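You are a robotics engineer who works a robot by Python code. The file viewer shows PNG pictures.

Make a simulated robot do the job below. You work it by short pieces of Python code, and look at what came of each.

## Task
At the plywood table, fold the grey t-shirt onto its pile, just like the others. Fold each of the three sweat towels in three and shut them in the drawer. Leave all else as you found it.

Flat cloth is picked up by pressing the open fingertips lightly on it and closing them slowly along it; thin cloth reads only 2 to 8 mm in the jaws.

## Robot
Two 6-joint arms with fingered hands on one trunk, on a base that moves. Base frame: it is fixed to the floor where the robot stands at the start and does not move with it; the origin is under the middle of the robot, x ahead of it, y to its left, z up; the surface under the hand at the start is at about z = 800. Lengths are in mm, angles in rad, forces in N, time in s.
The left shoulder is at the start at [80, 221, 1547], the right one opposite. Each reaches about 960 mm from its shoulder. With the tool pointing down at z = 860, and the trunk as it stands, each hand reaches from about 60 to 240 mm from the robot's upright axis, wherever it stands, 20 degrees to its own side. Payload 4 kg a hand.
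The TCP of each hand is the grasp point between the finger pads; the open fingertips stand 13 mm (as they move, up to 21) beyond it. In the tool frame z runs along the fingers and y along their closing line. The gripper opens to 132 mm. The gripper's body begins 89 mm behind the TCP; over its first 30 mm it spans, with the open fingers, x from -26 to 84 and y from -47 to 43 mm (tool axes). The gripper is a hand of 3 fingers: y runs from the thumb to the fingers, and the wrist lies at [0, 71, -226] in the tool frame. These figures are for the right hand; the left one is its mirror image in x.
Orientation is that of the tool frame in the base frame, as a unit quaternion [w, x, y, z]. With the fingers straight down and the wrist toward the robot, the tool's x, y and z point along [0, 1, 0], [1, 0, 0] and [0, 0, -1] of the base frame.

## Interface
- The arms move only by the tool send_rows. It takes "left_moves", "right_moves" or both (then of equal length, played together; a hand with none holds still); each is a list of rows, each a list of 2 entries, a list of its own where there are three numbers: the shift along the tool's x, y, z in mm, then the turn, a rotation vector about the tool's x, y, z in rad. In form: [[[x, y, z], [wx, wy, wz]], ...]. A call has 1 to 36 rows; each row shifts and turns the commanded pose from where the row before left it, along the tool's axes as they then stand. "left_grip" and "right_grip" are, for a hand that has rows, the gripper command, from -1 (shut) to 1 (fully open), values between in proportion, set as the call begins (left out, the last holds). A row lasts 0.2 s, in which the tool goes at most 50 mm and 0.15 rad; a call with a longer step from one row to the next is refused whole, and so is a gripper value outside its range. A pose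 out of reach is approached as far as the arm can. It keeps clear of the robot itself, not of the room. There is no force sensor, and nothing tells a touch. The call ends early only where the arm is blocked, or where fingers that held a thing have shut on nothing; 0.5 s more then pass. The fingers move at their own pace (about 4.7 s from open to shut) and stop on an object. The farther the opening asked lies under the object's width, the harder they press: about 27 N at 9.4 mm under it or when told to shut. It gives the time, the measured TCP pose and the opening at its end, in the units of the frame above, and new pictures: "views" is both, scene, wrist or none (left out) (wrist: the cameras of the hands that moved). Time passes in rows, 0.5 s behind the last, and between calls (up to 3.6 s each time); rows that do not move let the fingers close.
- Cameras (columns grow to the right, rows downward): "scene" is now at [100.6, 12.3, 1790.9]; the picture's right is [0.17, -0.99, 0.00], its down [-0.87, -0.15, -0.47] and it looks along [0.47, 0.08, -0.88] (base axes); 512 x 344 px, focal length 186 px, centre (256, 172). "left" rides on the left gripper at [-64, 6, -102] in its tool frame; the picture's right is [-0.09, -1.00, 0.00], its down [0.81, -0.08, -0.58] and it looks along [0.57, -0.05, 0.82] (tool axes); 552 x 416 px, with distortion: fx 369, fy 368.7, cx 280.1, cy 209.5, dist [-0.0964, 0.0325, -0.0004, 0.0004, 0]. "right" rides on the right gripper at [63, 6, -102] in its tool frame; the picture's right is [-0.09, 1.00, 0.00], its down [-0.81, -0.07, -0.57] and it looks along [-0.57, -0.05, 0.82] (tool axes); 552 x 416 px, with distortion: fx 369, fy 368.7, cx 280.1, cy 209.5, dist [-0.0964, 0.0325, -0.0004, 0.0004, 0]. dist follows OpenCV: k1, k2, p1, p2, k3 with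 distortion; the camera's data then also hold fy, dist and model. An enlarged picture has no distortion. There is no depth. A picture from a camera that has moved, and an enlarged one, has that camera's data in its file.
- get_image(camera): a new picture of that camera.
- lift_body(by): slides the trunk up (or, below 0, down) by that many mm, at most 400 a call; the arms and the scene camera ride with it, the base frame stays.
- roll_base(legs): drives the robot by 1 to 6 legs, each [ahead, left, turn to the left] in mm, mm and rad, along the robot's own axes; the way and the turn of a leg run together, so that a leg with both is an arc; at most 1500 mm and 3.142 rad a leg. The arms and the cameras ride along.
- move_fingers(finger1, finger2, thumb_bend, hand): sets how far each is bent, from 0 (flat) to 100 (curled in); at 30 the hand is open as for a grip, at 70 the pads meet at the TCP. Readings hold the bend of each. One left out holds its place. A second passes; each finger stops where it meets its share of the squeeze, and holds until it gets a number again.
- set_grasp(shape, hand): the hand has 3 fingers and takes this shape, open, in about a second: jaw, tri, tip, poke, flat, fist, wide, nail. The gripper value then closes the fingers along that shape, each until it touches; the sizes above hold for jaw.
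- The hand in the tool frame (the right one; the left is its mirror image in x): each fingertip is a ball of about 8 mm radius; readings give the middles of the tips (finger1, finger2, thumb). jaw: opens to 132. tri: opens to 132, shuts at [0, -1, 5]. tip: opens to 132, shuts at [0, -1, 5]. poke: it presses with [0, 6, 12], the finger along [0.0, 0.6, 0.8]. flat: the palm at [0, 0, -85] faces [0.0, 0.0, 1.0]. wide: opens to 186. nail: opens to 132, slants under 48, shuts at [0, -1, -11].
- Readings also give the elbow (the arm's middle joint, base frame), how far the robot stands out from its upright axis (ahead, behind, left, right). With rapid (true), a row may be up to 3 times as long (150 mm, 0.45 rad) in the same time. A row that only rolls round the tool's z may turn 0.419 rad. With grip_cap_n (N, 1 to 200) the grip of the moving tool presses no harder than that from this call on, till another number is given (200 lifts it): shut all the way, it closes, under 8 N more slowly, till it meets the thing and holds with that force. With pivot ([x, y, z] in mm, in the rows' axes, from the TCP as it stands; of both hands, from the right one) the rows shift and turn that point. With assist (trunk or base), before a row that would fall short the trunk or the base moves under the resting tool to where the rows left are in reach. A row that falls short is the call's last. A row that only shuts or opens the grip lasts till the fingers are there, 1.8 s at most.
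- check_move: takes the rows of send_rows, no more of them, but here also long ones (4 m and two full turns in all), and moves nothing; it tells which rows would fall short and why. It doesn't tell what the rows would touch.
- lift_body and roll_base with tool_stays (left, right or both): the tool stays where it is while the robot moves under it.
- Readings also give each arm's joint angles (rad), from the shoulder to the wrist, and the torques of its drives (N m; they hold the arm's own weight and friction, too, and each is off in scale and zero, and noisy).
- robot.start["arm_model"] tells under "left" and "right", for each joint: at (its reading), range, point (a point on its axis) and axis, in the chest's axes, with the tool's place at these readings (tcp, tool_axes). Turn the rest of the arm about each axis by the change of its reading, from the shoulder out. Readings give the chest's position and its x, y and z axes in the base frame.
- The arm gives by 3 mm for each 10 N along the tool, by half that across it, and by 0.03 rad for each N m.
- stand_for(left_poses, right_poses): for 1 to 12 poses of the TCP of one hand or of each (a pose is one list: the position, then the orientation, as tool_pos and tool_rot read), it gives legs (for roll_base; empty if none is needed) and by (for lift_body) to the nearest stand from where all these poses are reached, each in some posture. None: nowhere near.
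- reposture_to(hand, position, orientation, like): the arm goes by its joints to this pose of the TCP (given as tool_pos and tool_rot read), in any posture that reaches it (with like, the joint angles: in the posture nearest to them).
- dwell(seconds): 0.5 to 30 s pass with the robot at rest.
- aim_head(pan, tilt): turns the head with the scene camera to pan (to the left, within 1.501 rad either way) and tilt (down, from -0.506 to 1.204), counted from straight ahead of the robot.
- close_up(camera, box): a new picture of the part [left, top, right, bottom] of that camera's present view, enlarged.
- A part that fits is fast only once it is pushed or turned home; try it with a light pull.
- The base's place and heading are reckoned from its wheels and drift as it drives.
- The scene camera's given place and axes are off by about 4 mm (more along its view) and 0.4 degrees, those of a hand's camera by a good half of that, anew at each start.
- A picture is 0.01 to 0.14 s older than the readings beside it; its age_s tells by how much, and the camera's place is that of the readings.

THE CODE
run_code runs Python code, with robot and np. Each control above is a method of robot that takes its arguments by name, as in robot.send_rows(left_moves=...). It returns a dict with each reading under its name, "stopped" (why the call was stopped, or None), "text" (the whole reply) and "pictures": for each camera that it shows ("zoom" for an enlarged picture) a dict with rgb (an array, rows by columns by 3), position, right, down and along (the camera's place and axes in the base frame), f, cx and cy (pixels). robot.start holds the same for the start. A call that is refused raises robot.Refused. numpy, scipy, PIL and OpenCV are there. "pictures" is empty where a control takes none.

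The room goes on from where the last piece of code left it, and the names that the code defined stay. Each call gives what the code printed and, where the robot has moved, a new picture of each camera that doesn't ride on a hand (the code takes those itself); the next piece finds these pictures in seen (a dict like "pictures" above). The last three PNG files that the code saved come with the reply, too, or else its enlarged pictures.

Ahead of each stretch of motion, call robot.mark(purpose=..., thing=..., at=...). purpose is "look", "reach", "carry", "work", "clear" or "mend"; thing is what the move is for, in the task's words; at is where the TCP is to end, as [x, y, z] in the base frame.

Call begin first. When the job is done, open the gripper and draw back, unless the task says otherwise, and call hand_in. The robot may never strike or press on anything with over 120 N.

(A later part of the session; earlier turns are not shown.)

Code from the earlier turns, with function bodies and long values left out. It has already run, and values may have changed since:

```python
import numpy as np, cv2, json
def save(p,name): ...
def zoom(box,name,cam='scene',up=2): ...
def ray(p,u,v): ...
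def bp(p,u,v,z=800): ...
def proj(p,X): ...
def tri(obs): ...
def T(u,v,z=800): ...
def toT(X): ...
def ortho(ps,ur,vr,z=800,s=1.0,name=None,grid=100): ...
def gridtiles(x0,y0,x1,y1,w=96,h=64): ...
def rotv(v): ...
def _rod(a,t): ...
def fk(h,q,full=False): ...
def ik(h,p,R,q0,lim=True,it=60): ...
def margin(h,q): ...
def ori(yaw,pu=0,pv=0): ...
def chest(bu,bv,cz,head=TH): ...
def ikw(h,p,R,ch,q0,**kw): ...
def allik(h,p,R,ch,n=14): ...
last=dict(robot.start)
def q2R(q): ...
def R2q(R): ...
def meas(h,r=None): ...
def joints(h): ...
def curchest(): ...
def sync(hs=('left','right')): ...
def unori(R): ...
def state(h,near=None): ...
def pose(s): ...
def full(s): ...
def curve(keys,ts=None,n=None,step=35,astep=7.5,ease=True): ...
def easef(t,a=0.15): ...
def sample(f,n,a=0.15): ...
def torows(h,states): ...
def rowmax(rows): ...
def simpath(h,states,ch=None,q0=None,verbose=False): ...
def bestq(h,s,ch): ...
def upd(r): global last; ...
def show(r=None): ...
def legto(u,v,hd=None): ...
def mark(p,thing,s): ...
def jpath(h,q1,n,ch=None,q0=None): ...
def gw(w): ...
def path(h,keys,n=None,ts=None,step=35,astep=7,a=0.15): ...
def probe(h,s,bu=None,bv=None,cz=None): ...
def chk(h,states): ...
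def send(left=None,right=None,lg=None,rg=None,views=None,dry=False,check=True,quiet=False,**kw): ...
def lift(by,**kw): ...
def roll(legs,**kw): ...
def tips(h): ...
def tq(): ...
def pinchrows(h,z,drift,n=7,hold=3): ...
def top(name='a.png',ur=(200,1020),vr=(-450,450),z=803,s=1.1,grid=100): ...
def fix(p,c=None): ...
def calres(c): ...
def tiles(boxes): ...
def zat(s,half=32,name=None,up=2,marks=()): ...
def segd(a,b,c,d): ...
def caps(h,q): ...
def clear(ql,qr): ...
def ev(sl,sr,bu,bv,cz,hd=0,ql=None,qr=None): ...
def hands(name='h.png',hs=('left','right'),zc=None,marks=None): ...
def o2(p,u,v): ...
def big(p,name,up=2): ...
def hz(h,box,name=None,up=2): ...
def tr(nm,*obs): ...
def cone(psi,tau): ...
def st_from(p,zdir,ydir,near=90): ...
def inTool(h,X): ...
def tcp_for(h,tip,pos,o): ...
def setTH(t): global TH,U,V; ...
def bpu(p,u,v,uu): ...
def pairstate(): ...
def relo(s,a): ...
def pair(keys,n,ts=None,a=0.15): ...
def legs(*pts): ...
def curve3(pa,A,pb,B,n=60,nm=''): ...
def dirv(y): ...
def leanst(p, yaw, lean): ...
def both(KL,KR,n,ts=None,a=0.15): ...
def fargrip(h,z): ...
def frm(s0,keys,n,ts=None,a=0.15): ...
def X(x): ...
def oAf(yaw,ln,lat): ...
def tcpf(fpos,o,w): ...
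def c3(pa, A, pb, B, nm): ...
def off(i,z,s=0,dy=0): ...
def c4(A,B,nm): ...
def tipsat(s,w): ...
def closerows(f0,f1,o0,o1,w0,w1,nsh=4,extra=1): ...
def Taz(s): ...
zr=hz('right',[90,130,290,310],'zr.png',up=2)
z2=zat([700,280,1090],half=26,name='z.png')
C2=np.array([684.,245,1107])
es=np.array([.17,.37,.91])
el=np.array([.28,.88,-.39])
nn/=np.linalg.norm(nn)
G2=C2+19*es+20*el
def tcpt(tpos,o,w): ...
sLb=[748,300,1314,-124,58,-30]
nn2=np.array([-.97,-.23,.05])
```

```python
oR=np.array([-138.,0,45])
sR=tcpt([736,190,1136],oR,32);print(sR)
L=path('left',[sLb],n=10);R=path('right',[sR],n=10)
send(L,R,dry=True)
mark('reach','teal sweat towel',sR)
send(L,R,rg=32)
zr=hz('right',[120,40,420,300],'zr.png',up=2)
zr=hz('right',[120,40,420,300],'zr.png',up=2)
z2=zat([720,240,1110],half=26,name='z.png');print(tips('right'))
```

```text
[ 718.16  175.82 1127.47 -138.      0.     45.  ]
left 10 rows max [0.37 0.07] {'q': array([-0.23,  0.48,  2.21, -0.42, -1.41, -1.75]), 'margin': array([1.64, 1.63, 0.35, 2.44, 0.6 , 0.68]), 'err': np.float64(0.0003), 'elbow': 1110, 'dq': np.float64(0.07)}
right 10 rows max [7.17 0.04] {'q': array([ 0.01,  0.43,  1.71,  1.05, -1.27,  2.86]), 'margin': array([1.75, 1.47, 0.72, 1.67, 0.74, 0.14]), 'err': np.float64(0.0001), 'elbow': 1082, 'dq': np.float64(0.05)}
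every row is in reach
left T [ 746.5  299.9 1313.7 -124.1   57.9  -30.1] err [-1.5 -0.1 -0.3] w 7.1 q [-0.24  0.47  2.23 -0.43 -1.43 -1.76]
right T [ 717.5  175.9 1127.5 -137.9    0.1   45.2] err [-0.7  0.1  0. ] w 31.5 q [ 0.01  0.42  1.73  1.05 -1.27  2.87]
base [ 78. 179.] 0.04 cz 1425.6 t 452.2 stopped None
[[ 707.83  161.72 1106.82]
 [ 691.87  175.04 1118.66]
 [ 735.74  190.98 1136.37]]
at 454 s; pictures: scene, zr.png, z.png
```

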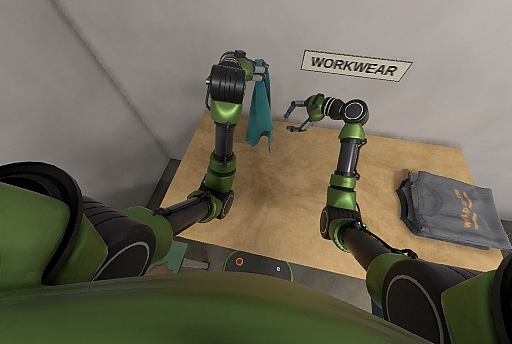

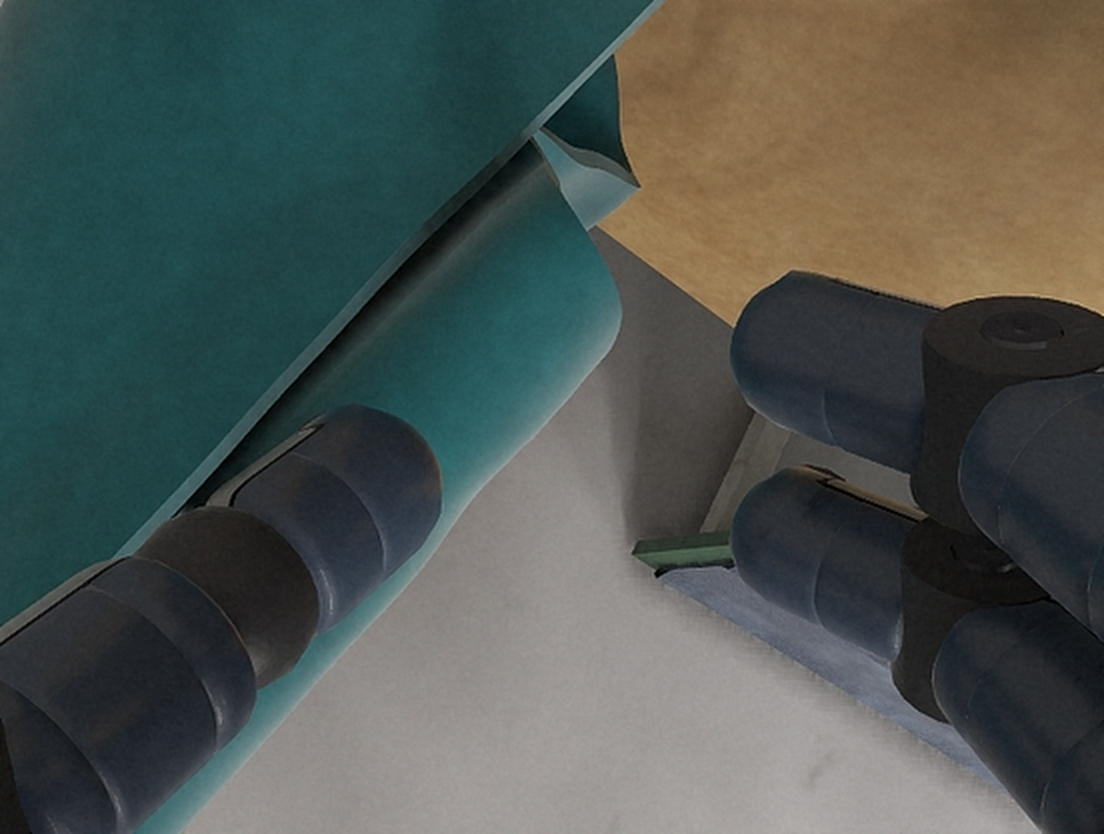

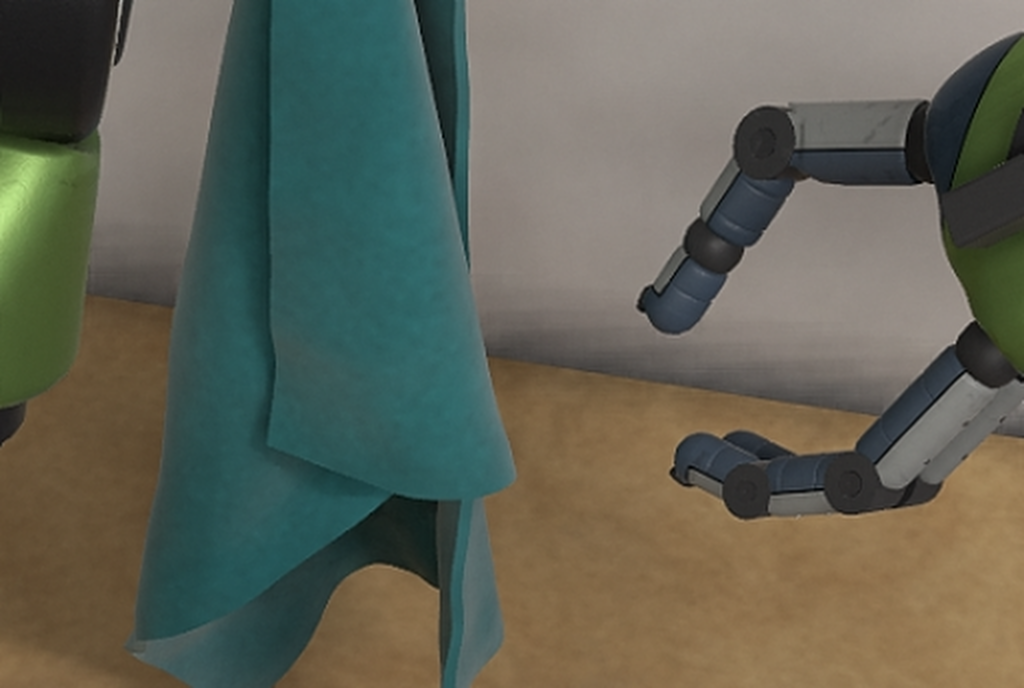

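```python
H=hands('h.png');H=hands('h.png');zs=zat([750,290,1120],half=52,name='z.png')
```

```text
at 459 s; pictures: h.png, z.png
```

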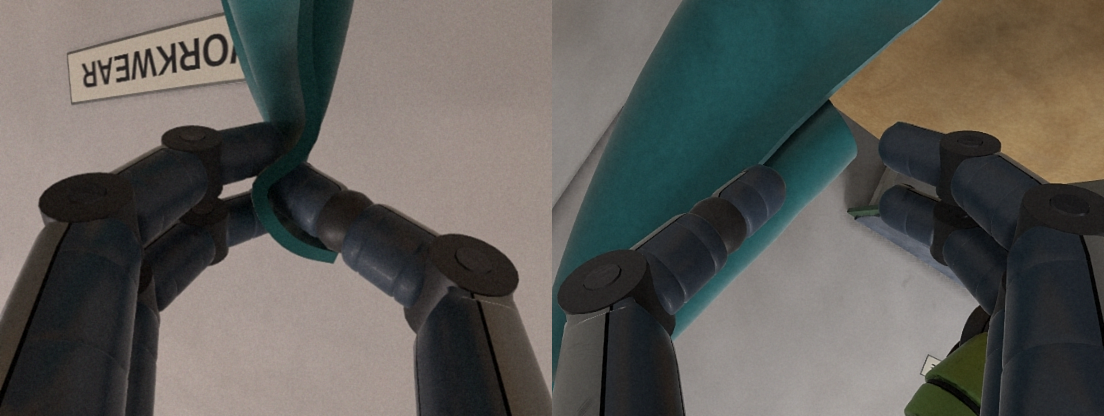

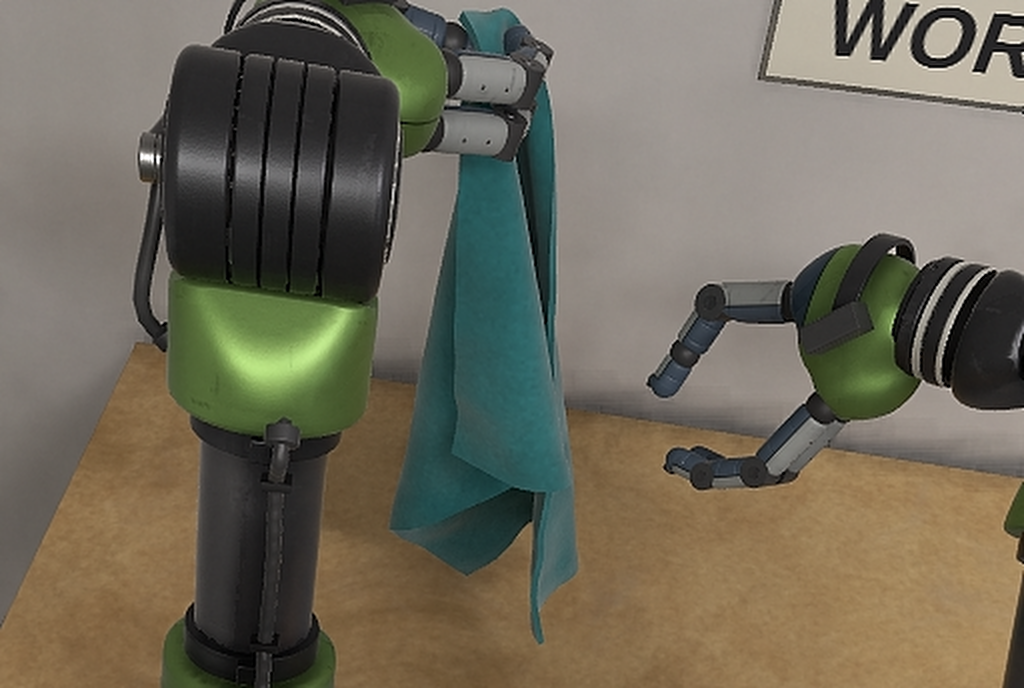

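```python
for s in ([760,305,1300,-30,80,-10],[765,305,1300,-10,84,0],[765,305,1300,5,84,0],[765,305,1300,5,86,12],[765,305,1300,20,80,0],[760,310,1285,45,70,-10]):
    R_=ori(*np.radians(s[3:]));r=simpath('left',path('left',[[760,302,1305,-65,74,-18],s],n=16));print(s,round(Taz(s)%360),'lateral up',(-R_[2,0]).round(2),r['err'],r['margin'].min().round(2))
for s in ([640,170,1075,-70,55,20],[660,180,1075,-60,55,25],[660,180,1075,-85,55,15]):
    r=simpath('right',path('right',[s],n=10));print(s,r['err'],r['q'],r['margin'].round(2))
```

```text
[760, 305, 1300, -30, 80, -10] 130 lateral up -0.38 0.0003 0.1
[765, 305, 1300, -10, 84, 0] 147 lateral up -0.17 0.0002 0.12
[765, 305, 1300, 5, 84, 0] 160 lateral up 0.09 0.0002 0.09
[765, 305, 1300, 5, 86, 12] 159 lateral up -0.05 0.0002 0.11
[765, 305, 1300, 20, 80, 0] 177 lateral up 0.34 0.0 0.02
[760, 310, 1285, 45, 70, -10] 211 lateral up 0.76 0.1009 0.0
[640, 170, 1075, -70, 55, 20] 0.0001 [-0.18 -0.07  2.18  0.84 -1.28  1.17] [1.68 1.08 0.38 1.73 0.7  0.21]
[660, 180, 1075, -60, 55, 25] 0.0001 [-0.16  0.01  2.1   0.89 -1.38  1.02] [1.71 1.16 0.47 1.66 0.62 0.22]
[660, 180, 1075, -85, 55, 15] 0.0 [-0.25 -0.04  2.14  0.77 -1.09  1.4 ] [1.62 1.11 0.43 1.81 0.75 0.2 ]
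at 459 s; pictures: none, as the robot has not moved
```

```python
KL=[[758,302,1308,-65,74,-18],[765,305,1302,12,84,0]]
KR=[[680,140,1110,-115,25,34],[615,175,1085,-80,55,14]]
L=path('left',KL,n=20);R=path('right',KR,n=20)
send(L,R,dry=True)
mark('reach','teal sweat towel',KR[-1])
send(L,R)
H=hands('h.png');H=hands('h.png');H=hands('h.png');zs=zat([750,290,1120],half=52,name='z.png')
```

```text
left 20 rows max [1.74 0.12] {'q': array([-0.25,  0.49,  2.15, -0.02, -1.85,  0.31]), 'margin': array([1.56, 1.63, 0.35, 2.27, 0.08, 1.27]), 'err': np.float64(0.0002), 'elbow': 1110, 'dq': np.float64(0.13)}
right 20 rows max [9.58 0.1 ] {'q': array([-0.28, -0.13,  2.28,  0.69, -1.17,  1.4 ]), 'margin': array([1.58, 1.02, 0.28, 1.73, 0.74, 0.15]), 'err': np.float64(0.0002), 'elbow': 1049, 'dq': np.float64(0.1)}
every row is in reach
left T [ 764.   304.5 1301.7   11.9   83.9   -0.1] err [-1.  -0.5 -0.3] w 6.9 q [-0.26  0.49  2.16 -0.02 -1.86  0.31]
right T [ 614.   174.9 1085.2  -79.9   55.    14.1] err [-1.  -0.1  0.2] w 31.5 q [-0.28 -0.14  2.29  0.69 -1.17  1.4 ]
base [ 78. 179.] 0.04 cz 1425.6 t 463.5 stopped None
at 465 s; pictures: scene, h.png, z.png
```

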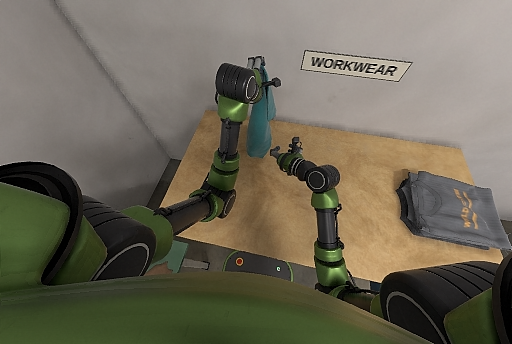

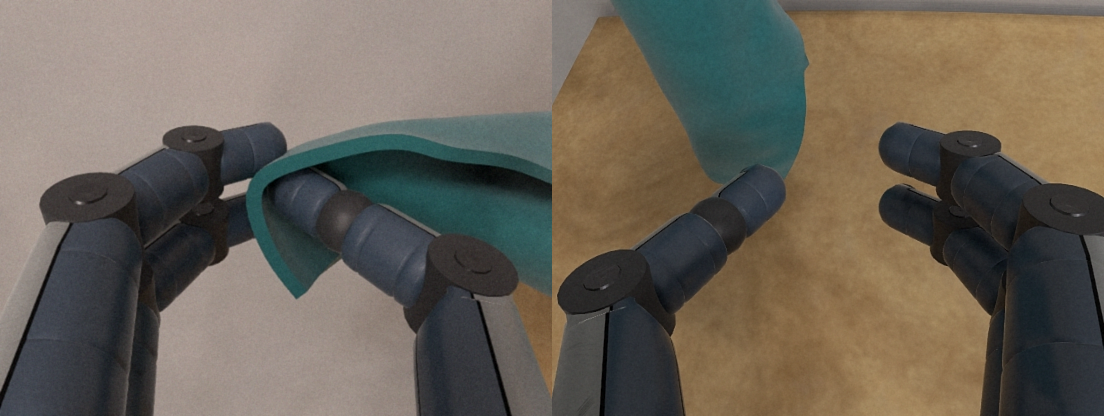

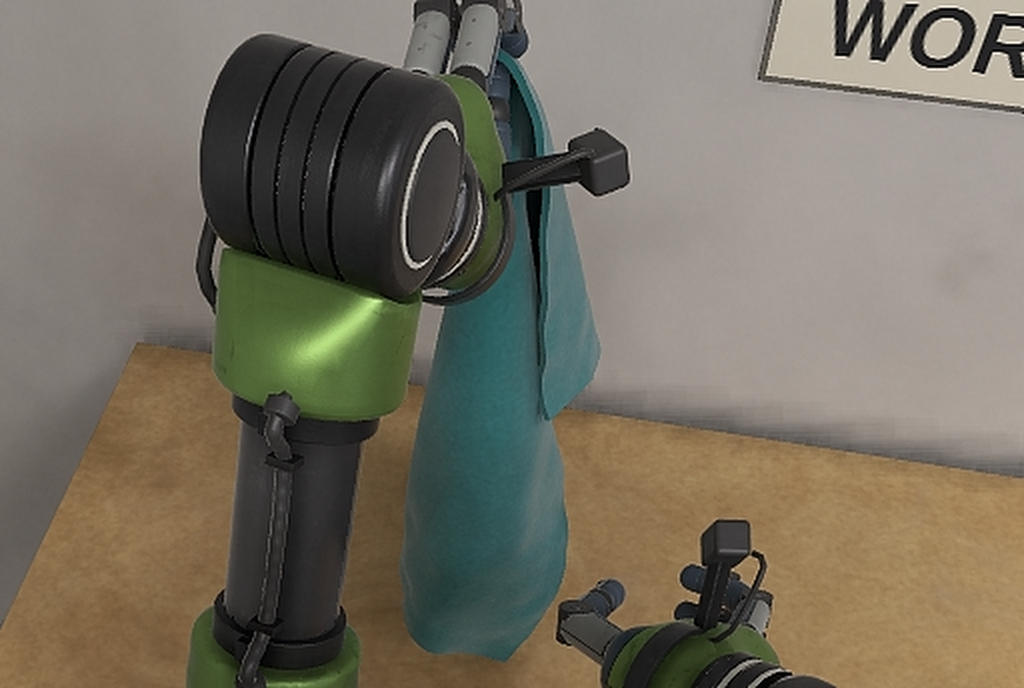

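```python
z2=zat([750,260,1085],half=22,name='z.png')
pl=state('left')[:3]
for z in (1045,1060,1075,1090):
    p=toT(bp(*o2(zs,547,420),z));print(p.round(),round(np.linalg.norm(p-pl)),toT(bp(*o2(zs,599,355),z-10)).round())
zl5=hz('left',[330,60,552,330],'zl.png',up=2)
curve3(H['left'],(np.array([(400,143),(450,154),(500,163),(548,176)],float)+.5)*2-.5,zs,[(515,60),(535,100),(547,150),(546,220),(541,290),(541,350),(547,420)],nm='edge')
```

```text
[ 779.  266. 1045.] 260 [ 858.  241. 1035.]
[ 764.  264. 1060.] 245 [ 842.  240. 1050.]
[ 750.  262. 1075.] 231 [ 826.  239. 1065.]
[ 736.  261. 1090.] 219 [ 810.  238. 1080.]
edge [800.5 286.5] [ 769.7  280.9 1268.4] 2.2 [541. 123.]
edge [900.5 308.5] [ 751.3  273.8 1262.2] 2.2 [547. 159.]
edge [1000.5  326.5] [ 756.4  273.7 1239.7] 1.2 [546. 191.]
edge [1096.5  352.5] [ 753.5  272.4 1222.4] 0.6 [546. 222.]
at 469 s; pictures: z.png, zl.png
```

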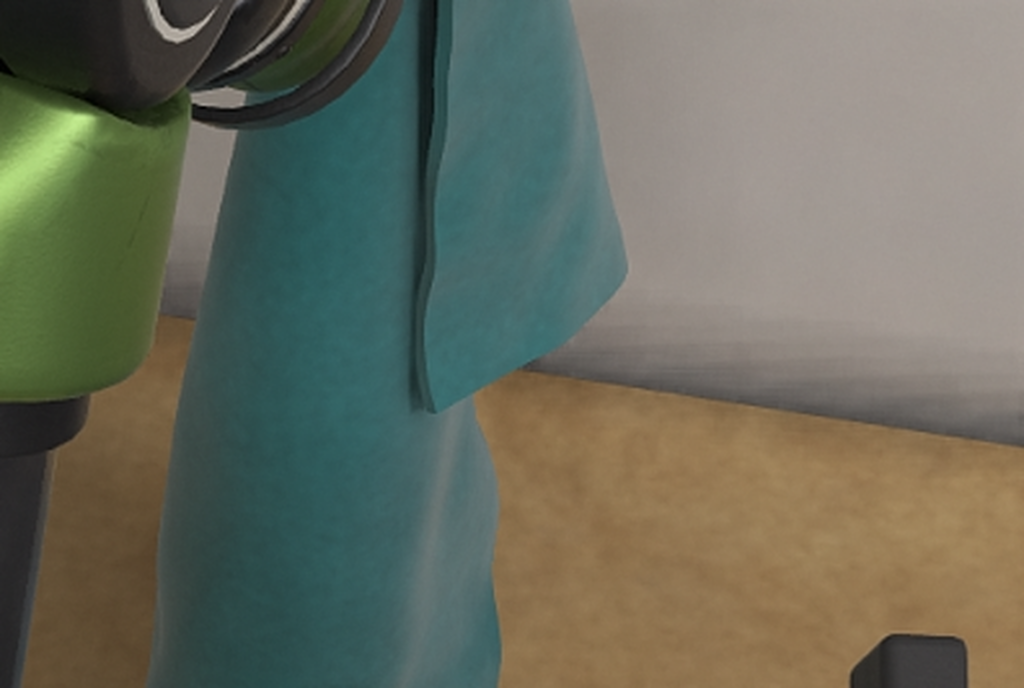

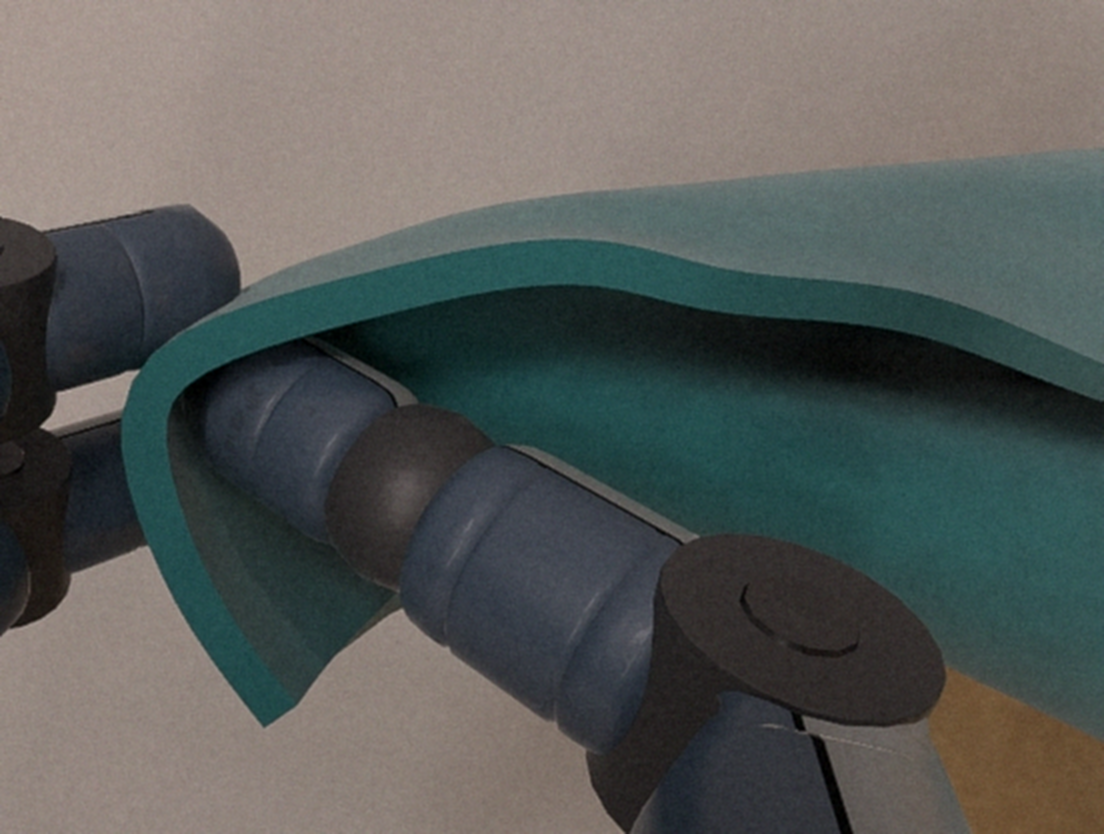

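```python
az=26;el_=14
zd=np.r_[dirv(az)*np.cos(np.radians(el_)),-np.sin(np.radians(el_))]
oR=st_from([0,0,0],zd,np.r_[dirv(az-90),0],near=-80)[3:]
sR=tcpt([712,268,1094],oR,34);print(sR)
R=path('right',[sR],n=8);send(None,R,dry=True);print(clear(joints('left'),simpath('right',R)['q']))
send(None,R,rg=34)
zr=hz('right',[100,0,400,260],'zr.png',up=2)
z2=zat([750,260,1085],half=22,name='z.png');print(tips('right'))
```

```text
[ 719.47  243.83 1094.97  -64.     68.31   33.32]
right 8 rows max [18.46  0.06] {'q': array([-0.26,  0.1 ,  1.86,  1.07, -1.02,  0.76]), 'margin': array([1.59, 1.04, 0.31, 1.79, 0.85, 1.63]), 'err': np.float64(0.0), 'elbow': 1049, 'dq': np.float64(0.1)}
every row is in reach
82.39010006713784
left T [ 763.9  304.8 1301.8   11.9   84.    -0.2] err [-1.1 -0.2 -0.2] w 6.9 q [-0.26  0.49  2.16 -0.02 -1.86  0.31]
right T [ 718.5  243.8 1095.6  -64.4   68.4   33.2] err [-1.  -0.   0.6] w 34.0 q [-0.26  0.08  1.88  1.07 -1.02  0.76]
base [ 78. 179.] 0.04 cz 1425.6 t 475.0 stopped None
[[ 736.12  224.61 1105.85]
 [ 731.23  221.61 1082.13]
 [ 710.92  269.81 1094.92]]
at 475 s; pictures: scene, zr.png, z.png
```

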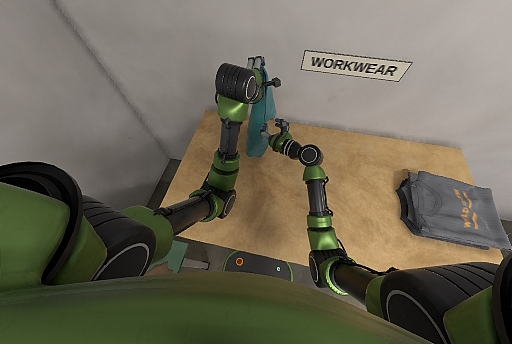

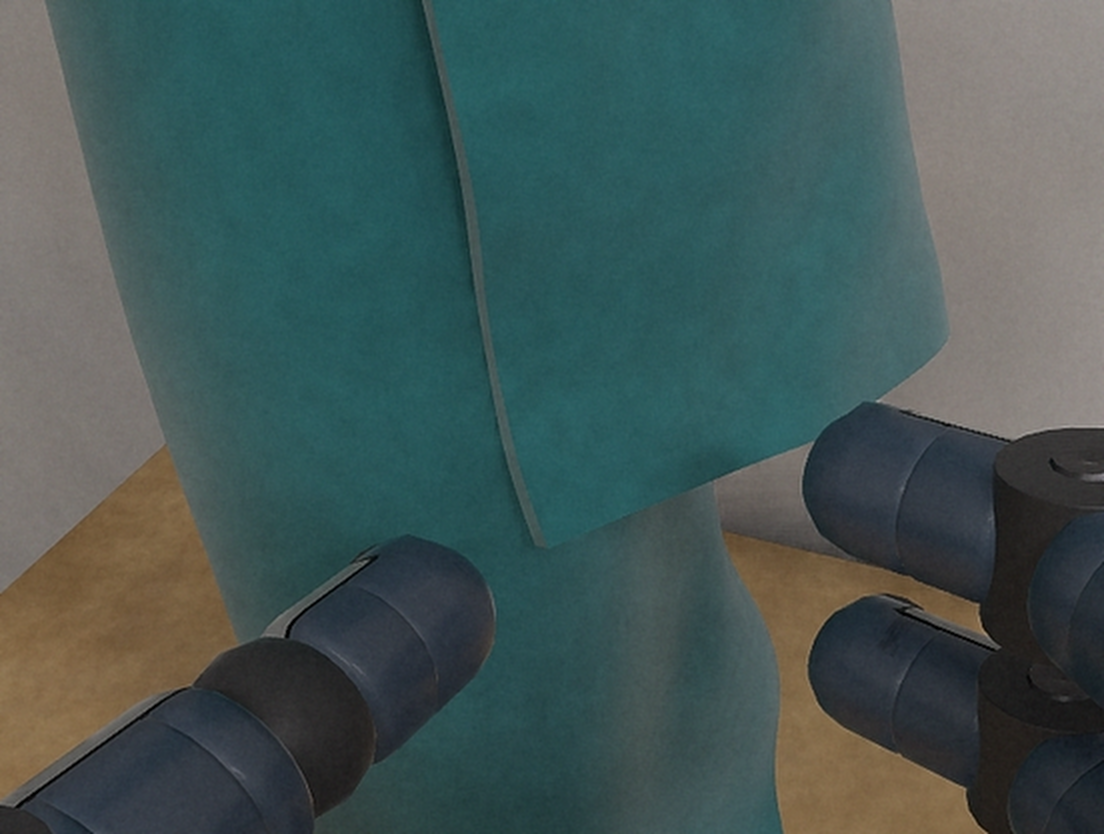

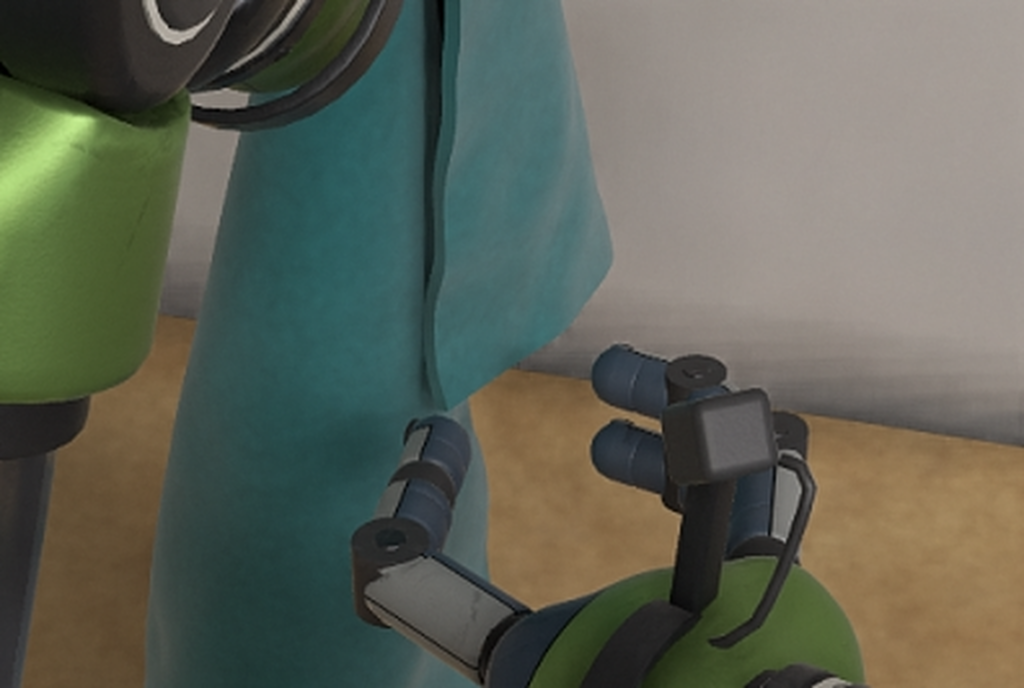

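```python
zr=hz('right',[100,0,400,260],'zr.png',up=2)
z2=zat([750,260,1085],half=22,name='z.png')
print(toT(zr['position']))
C2=tr('C2',o2(z2,443,407),o2(zr,541,547));print(np.linalg.norm(C2-state('left')[:3]))
```

```text
[ 645.48  201.37 1182.4 ]
C2 [ 741.2  272.8 1077.6] [-0.2  1.5] [ 0.5 -2.8]
227.92040446201506
at 475 s; pictures: zr.png, z.png
```

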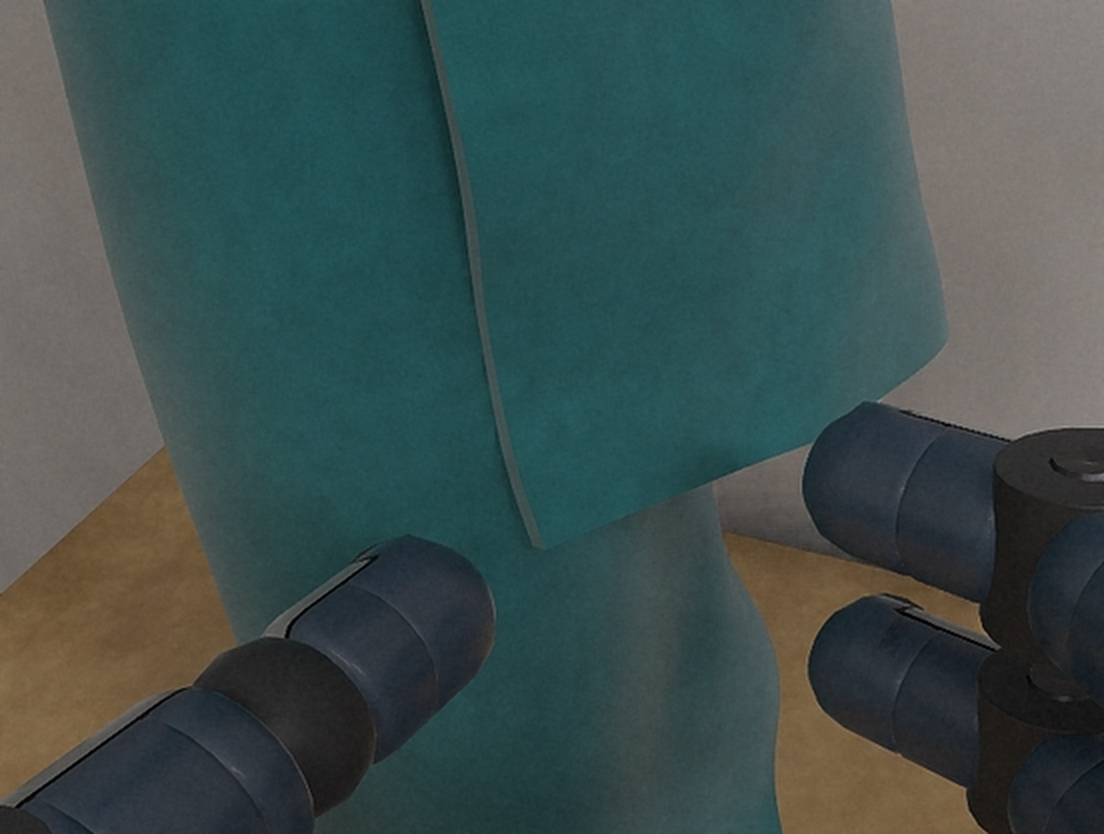

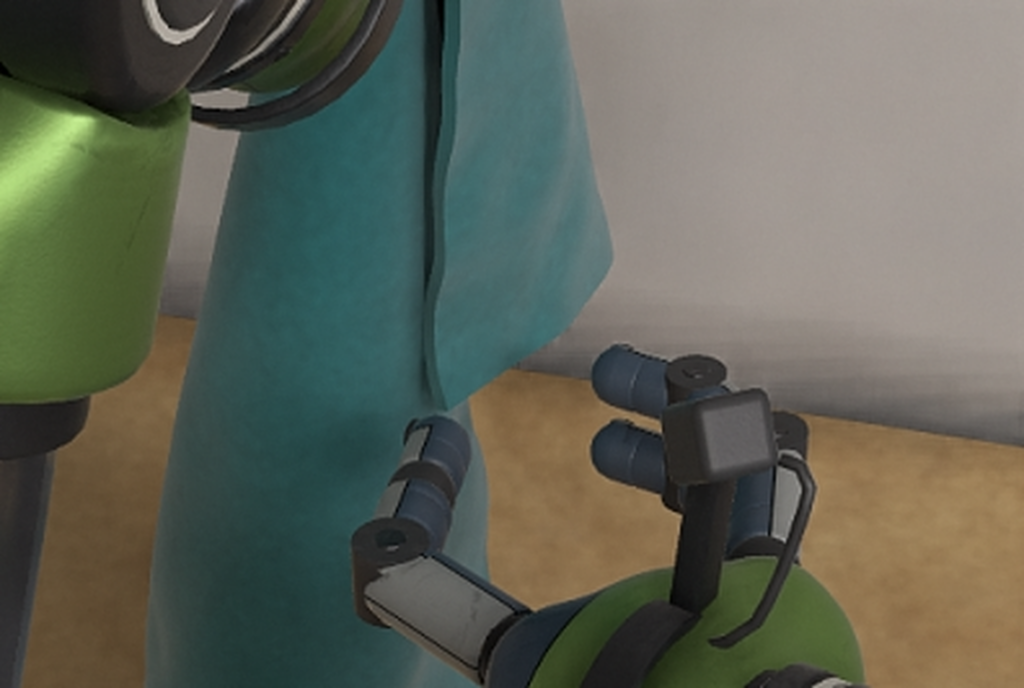

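```python
oR=state('right')[3:]
KR=[tcpt(p,oR,34) for p in ([728,258,1066],[752,257,1057],[763,285,1057])]
R=path('right',KR,n=10);send(None,R,dry=True)
send(None,R)
zr=hz('right',[100,0,400,260]);zr=hz('right',[100,0,400,260],'zr.png',up=2)
z2=zat([750,270,1085],half=22,name='z.png');print(tips('right'))
```

```text
right 10 rows max [12.68  0.  ] {'q': array([-0.26,  0.22,  1.59,  1.15, -0.96,  0.6 ]), 'margin': array([1.61, 1.25, 0.72, 1.69, 0.98, 2.26]), 'err': np.float64(0.0002), 'elbow': 1056, 'dq': np.float64(0.04)}
every row is in reach
left T [ 763.9  304.9 1301.8   11.9   83.9   -0.1] err [-1.1 -0.1 -0.2] w 6.9 q [-0.26  0.49  2.16 -0.02 -1.86  0.31]
right T [ 769.5  261.1 1058.5  -64.4   68.4   33.2] err [-1.   0.3  0.5] w 34.0 q [-0.26  0.2   1.62  1.15 -0.96  0.61]
base [ 78. 179.] 0.04 cz 1425.6 t 477.7 stopped None
[[ 787.11  241.92 1068.75]
 [ 782.22  238.92 1045.03]
 [ 761.91  287.11 1057.82]]
at 479 s; pictures: scene, zr.png, z.png
```

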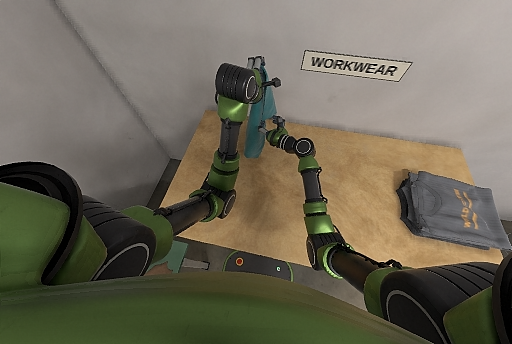

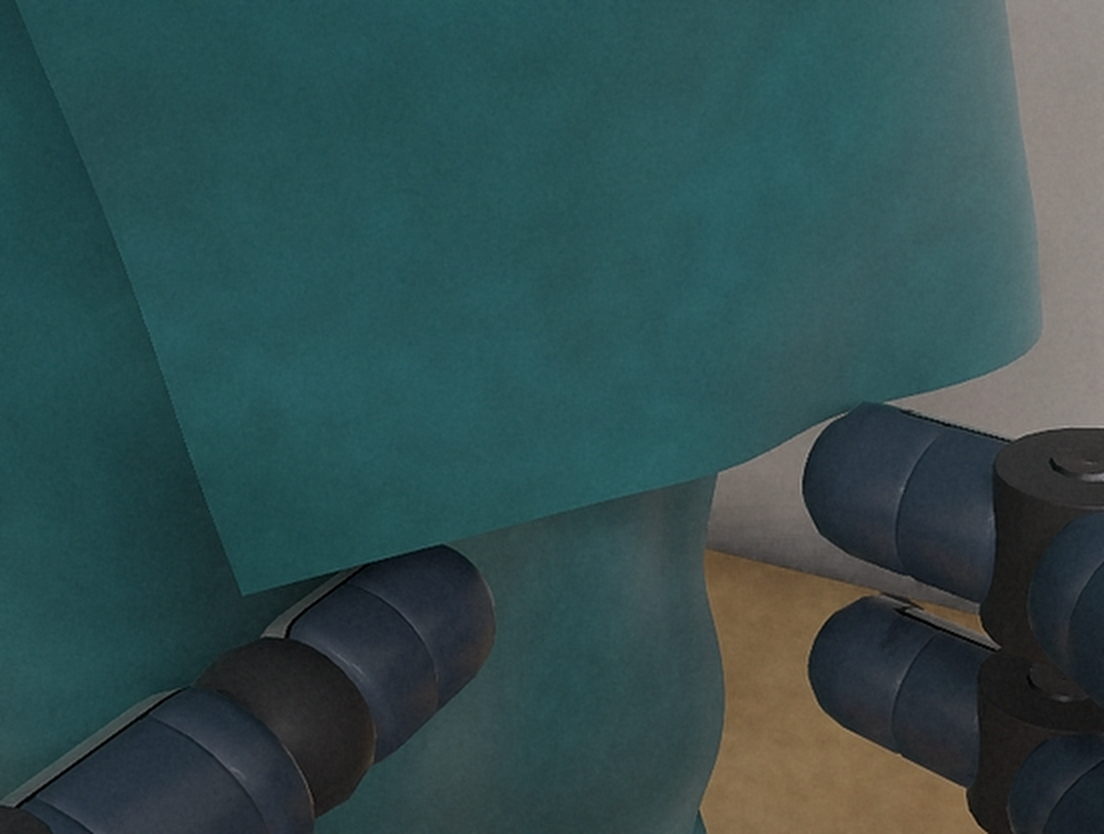

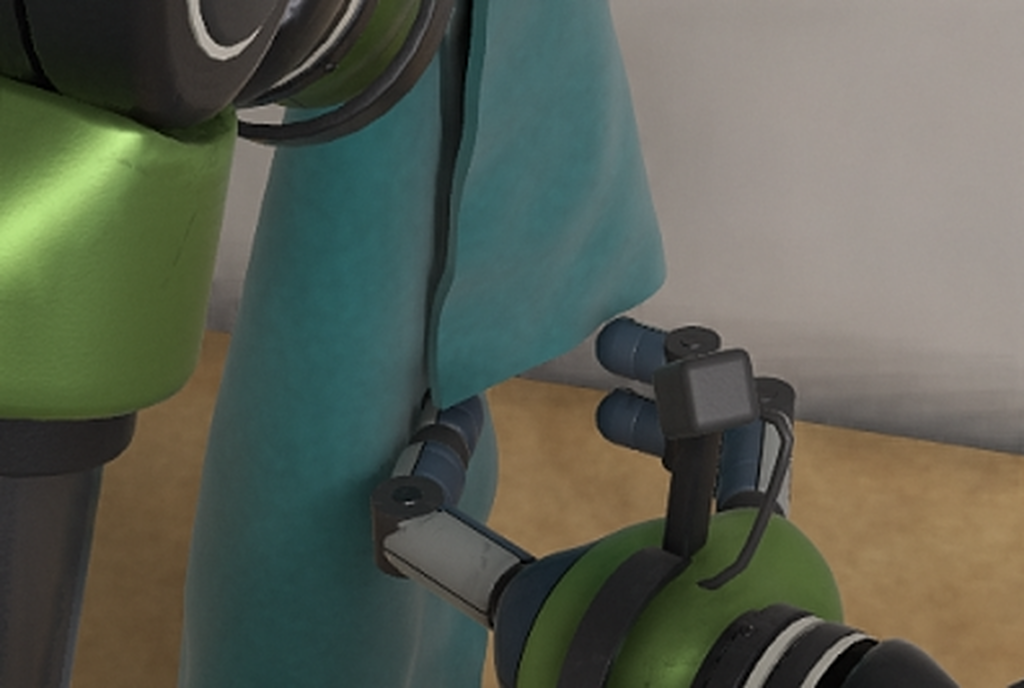

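```python
C2=tr('C2',o2(z2,438,410),o2(zr,243,595))
curve3(zr,[(350,567),(450,540),(600,500),(720,470),(850,410),(960,380)],z2,[(438,410),(480,392),(520,373),(560,352),(600,325),(640,303),(663,288)],nm='bottom')
curve3(zr,[(200,480),(150,330),(100,200),(20,10)],z2,[(438,410),(437,350),(443,290),(457,240),(458,190),(478,125),(486,50)],nm='short')
for z in (1040,1055):print(z,toT(bp(*o2(z2,497,460),z)).round(),toT(bp(*o2(zr,708,560),z)).round())
```

```text
C2 [ 744.2  287.9 1077. ] [0.1 0.6] [ 0. -2.]
bottom (350, 567) [ 752.1  282.5 1074.5] 0.3 [462. 400.]
bottom (450, 540) [ 759.1  275.9 1073.7] 0.2 [490. 387.]
bottom (600, 500) [ 770.7  265.7 1072.2] 1.1 [533. 366.]
bottom (720, 470) [ 784.7  258.9 1066.5] 0.4 [563. 350.]
bottom (850, 410) [ 796.5  248.3 1068.3] 0.7 [607. 321.]
bottom (960, 380) [ 810.7  239.3 1064.6] 0.5 [645. 300.]
short (200, 480) [ 745.8  288.7 1087.9] 2.3 [437. 379.]
short (150, 330) [ 748.6  289.3 1100.7] 0.2 [438. 336.]
short (100, 200) [ 749.5  289.1 1110.7] 1.8 [442. 305.]
short (20, 10) [ 748.8  287.6 1122.9] 2.3 [447. 275.]
1040 [ 764.  273. 1040.] [ 797.  267. 1040.]
1055 [ 750.  271. 1055.] [ 782.  260. 1055.]
at 479 s; pictures: none, as the robot has not moved
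```

```python
def oRf(az,el_):
    zd=np.r_[dirv(az)*np.cos(np.radians(el_)),-np.sin(np.radians(el_))]
    return st_from([0,0,0],zd,np.r_[dirv(az-90),0],near=-80)[3:]
KR=[tcpt([764,285,1060],oRf(15,3),34),tcpt([764,284,1076],oRf(13,0),34),tcpt([762,281,1095],oRf(13,2),34)]
R=path('right',KR,n=9,ts=[0,3,5,8]);send(None,R,dry=True);print(clear(joints('left'),simpath('right',R)['q']),clear(joints('left'),joints('right')))
print(toT(pose(KR[-1])[0]+pose(KR[-1])[1]@np.array([85,6,-102.])),[toT(meas('left')[0]+meas('left')[1]@np.array(p)).round() for p in ([0,-60,-50],[0,-47,-110],[-64,6,-102])])
```

```text
right 9 rows max [9.66 0.11] {'q': array([-0.37,  0.13,  1.67,  1.13, -0.57,  0.52]), 'margin': array([1.49, 1.29, 0.89, 1.55, 1.11, 2.42]), 'err': np.float64(0.0001), 'elbow': 1059, 'dq': np.float64(0.15)}
every row is in reach
74.4923627222955 89.33775141690268
[ 668.64  227.63 1183.65] [array([ 708.,  293., 1249.]), array([ 650.,  295., 1268.]), array([ 664.,  244., 1332.])]
at 480 s; pictures: scene
```

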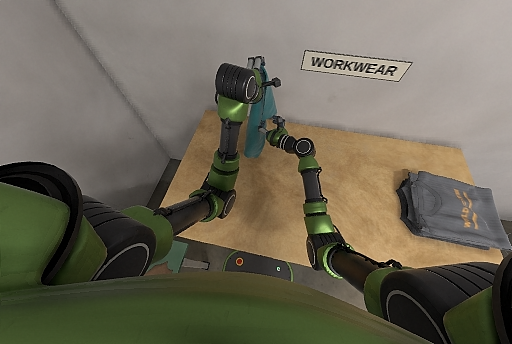

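```python
send(None,R)
zr=hz('right',[100,40,400,300]);zr=hz('right',[100,40,400,300],'zr.png',up=2)
z2=zat([750,270,1085],half=22,name='z.png');print(tips('right'))
```

```text
left T [ 763.9  305.  1301.8   11.9   83.9   -0.1] err [-1.1  0.  -0.2] w 6.9 q [-0.26  0.49  2.16 -0.02 -1.86  0.31]
right T [ 762.6  255.8 1095.2  -77.2   85.8   19.6] err [-1.1  0.1  0.1] w 34.2 q [-0.37  0.12  1.69  1.12 -0.57  0.52]
base [ 78. 179.] 0.04 cz 1425.6 t 482.0 stopped None
[[ 773.23  232.69 1106.9 ]
 [ 772.76  231.9  1082.51]
 [ 761.18  282.89 1095.37]]
at 483 s; pictures: scene, zr.png, z.png
```

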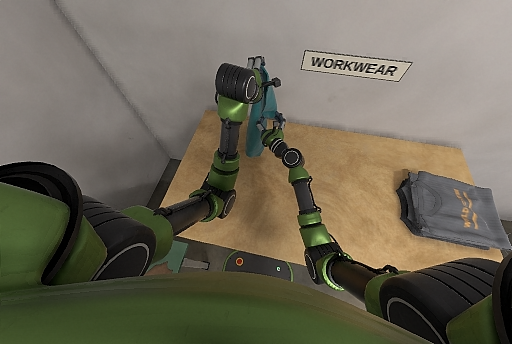

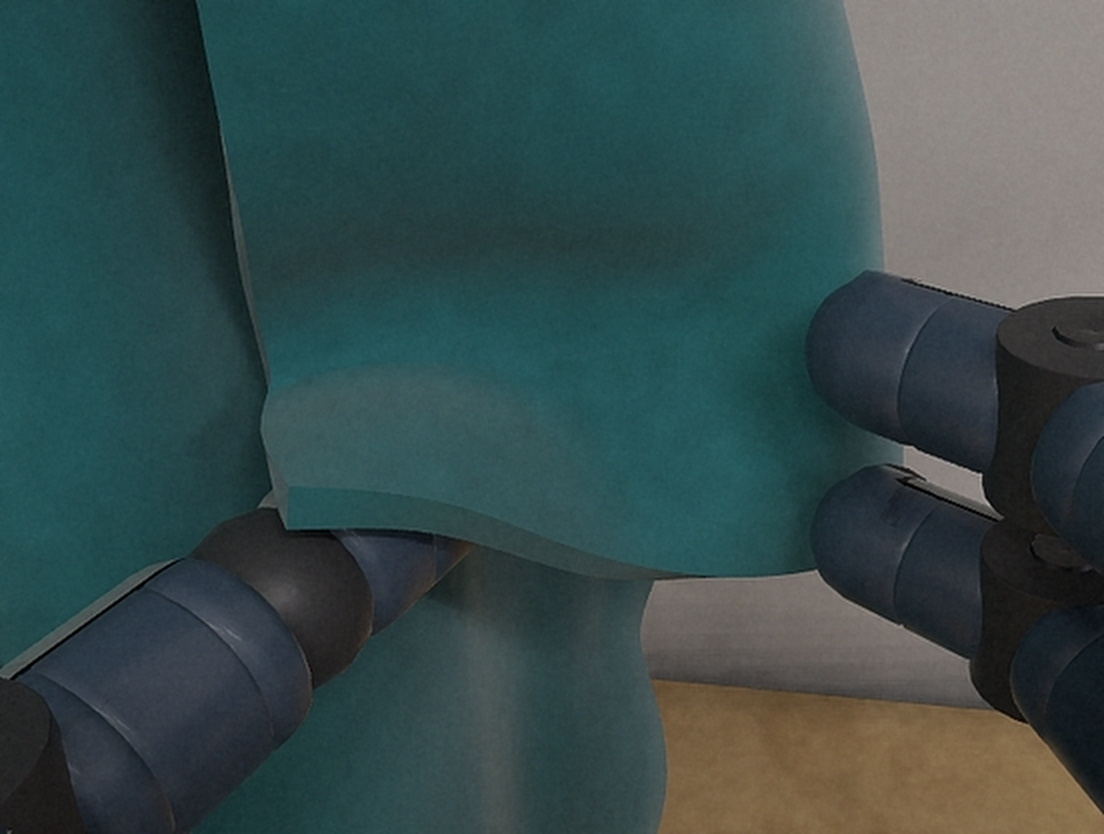

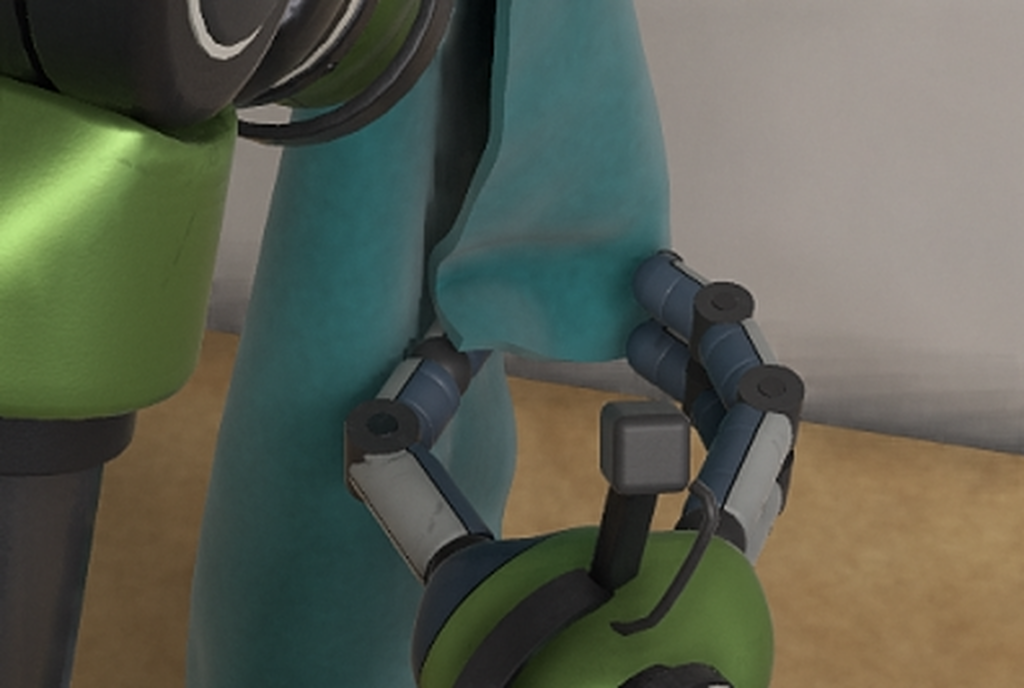

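```python
C2=tr('C2',o2(z2,463,347),o2(zr,288,508))
curve3(zr,[(360,508),(430,515),(500,538),(580,565),(680,576),(800,572)],z2,[(463,347),(490,346),(520,352),(560,360),(600,360),(628,355)],nm='bottom')
curve3(zr,[(265,430),(268,390),(255,320),(236,230),(220,130),(200,10)],z2,[(463,347),(445,318),(435,285),(440,258),(462,225),(482,180),(497,130),(502,60),(506,0)],nm='short')
p,Rm=meas('right')
for P_ in ([750,275,1103],):pass
```

```text
C2 [ 737.   280.9 1109.1] [-0.2  0.5] [ 0.6 -1.4]
bottom (360, 508) [ 742.4  277.8 1105.1] 0.6 [477. 346.]
bottom (430, 515) [ 746.1  273.  1102.1] 0.1 [497. 347.]
bottom (500, 538) [ 756.   271.2 1092. ] 0.3 [508. 350.]
bottom (580, 565) [ 770.2  268.2 1077.5] 0.3 [525. 353.]
bottom (680, 576) [ 773.3  256.6 1074.1] 0.6 [566. 360.]
bottom (800, 572) [ 784.2  242.8 1067.4] 1.1 [620. 356.]
short (265, 430) [ 746.3  287.7 1110.7] 0.3 [444. 315.]
short (268, 390) [ 751.8  290.2 1111.5] 1.7 [439. 297.]
short (255, 320) [ 756.1  291.6 1117.3] 2.3 [438. 267.]
short (236, 230) [ 753.1  289.  1127.1] 2.3 [445. 250.]
short (220, 130) [ 750.5  285.4 1136.9] 0.2 [459. 229.]
short (200, 10) [ 748.8  282.6 1146.3] 0.7 [470. 207.]
at 483 s; pictures: none, as the robot has not moved
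```

```python
oR=state('right')[3:];t0=np.array([762,281,1095.]);t1=np.array([764,277,1102.])
R=[]
for i in range(10):
    w=max(0,34-5.6*(i+1));t=min(1,(i+1)/4);R.append(tcpt(t0+(t1-t0)*t,oR,w))
send(None,R,rg=0)
zr=hz('right',[140,40,440,300],'zr.png',up=2)
z2=zat([750,270,1085],half=22,name='z.png');print(tips('right'),last['right_bend'])
```

```text
left T [ 763.9  305.  1301.7   11.9   84.    -0.2] err [-1.1  0.  -0.3] w 6.9 q [-0.26  0.49  2.16 -0.02 -1.86  0.31]
right T [ 761.1  268.2 1103.   -77.2   85.8   19.6] err [-0.8 -0.1  0.9] w 0.0 q [-0.4   0.13  1.7   1.07 -0.55  0.58]
base [ 78. 179.] 0.04 cz 1425.6 t 485.4 stopped None
[[ 768.02  264.46 1114.8 ]
 [ 766.63  264.58 1090.63]
 [ 763.66  275.48 1103.07]] [71.0, 71.0, 70.0]
at 486 s; pictures: scene, zr.png, z.png
```

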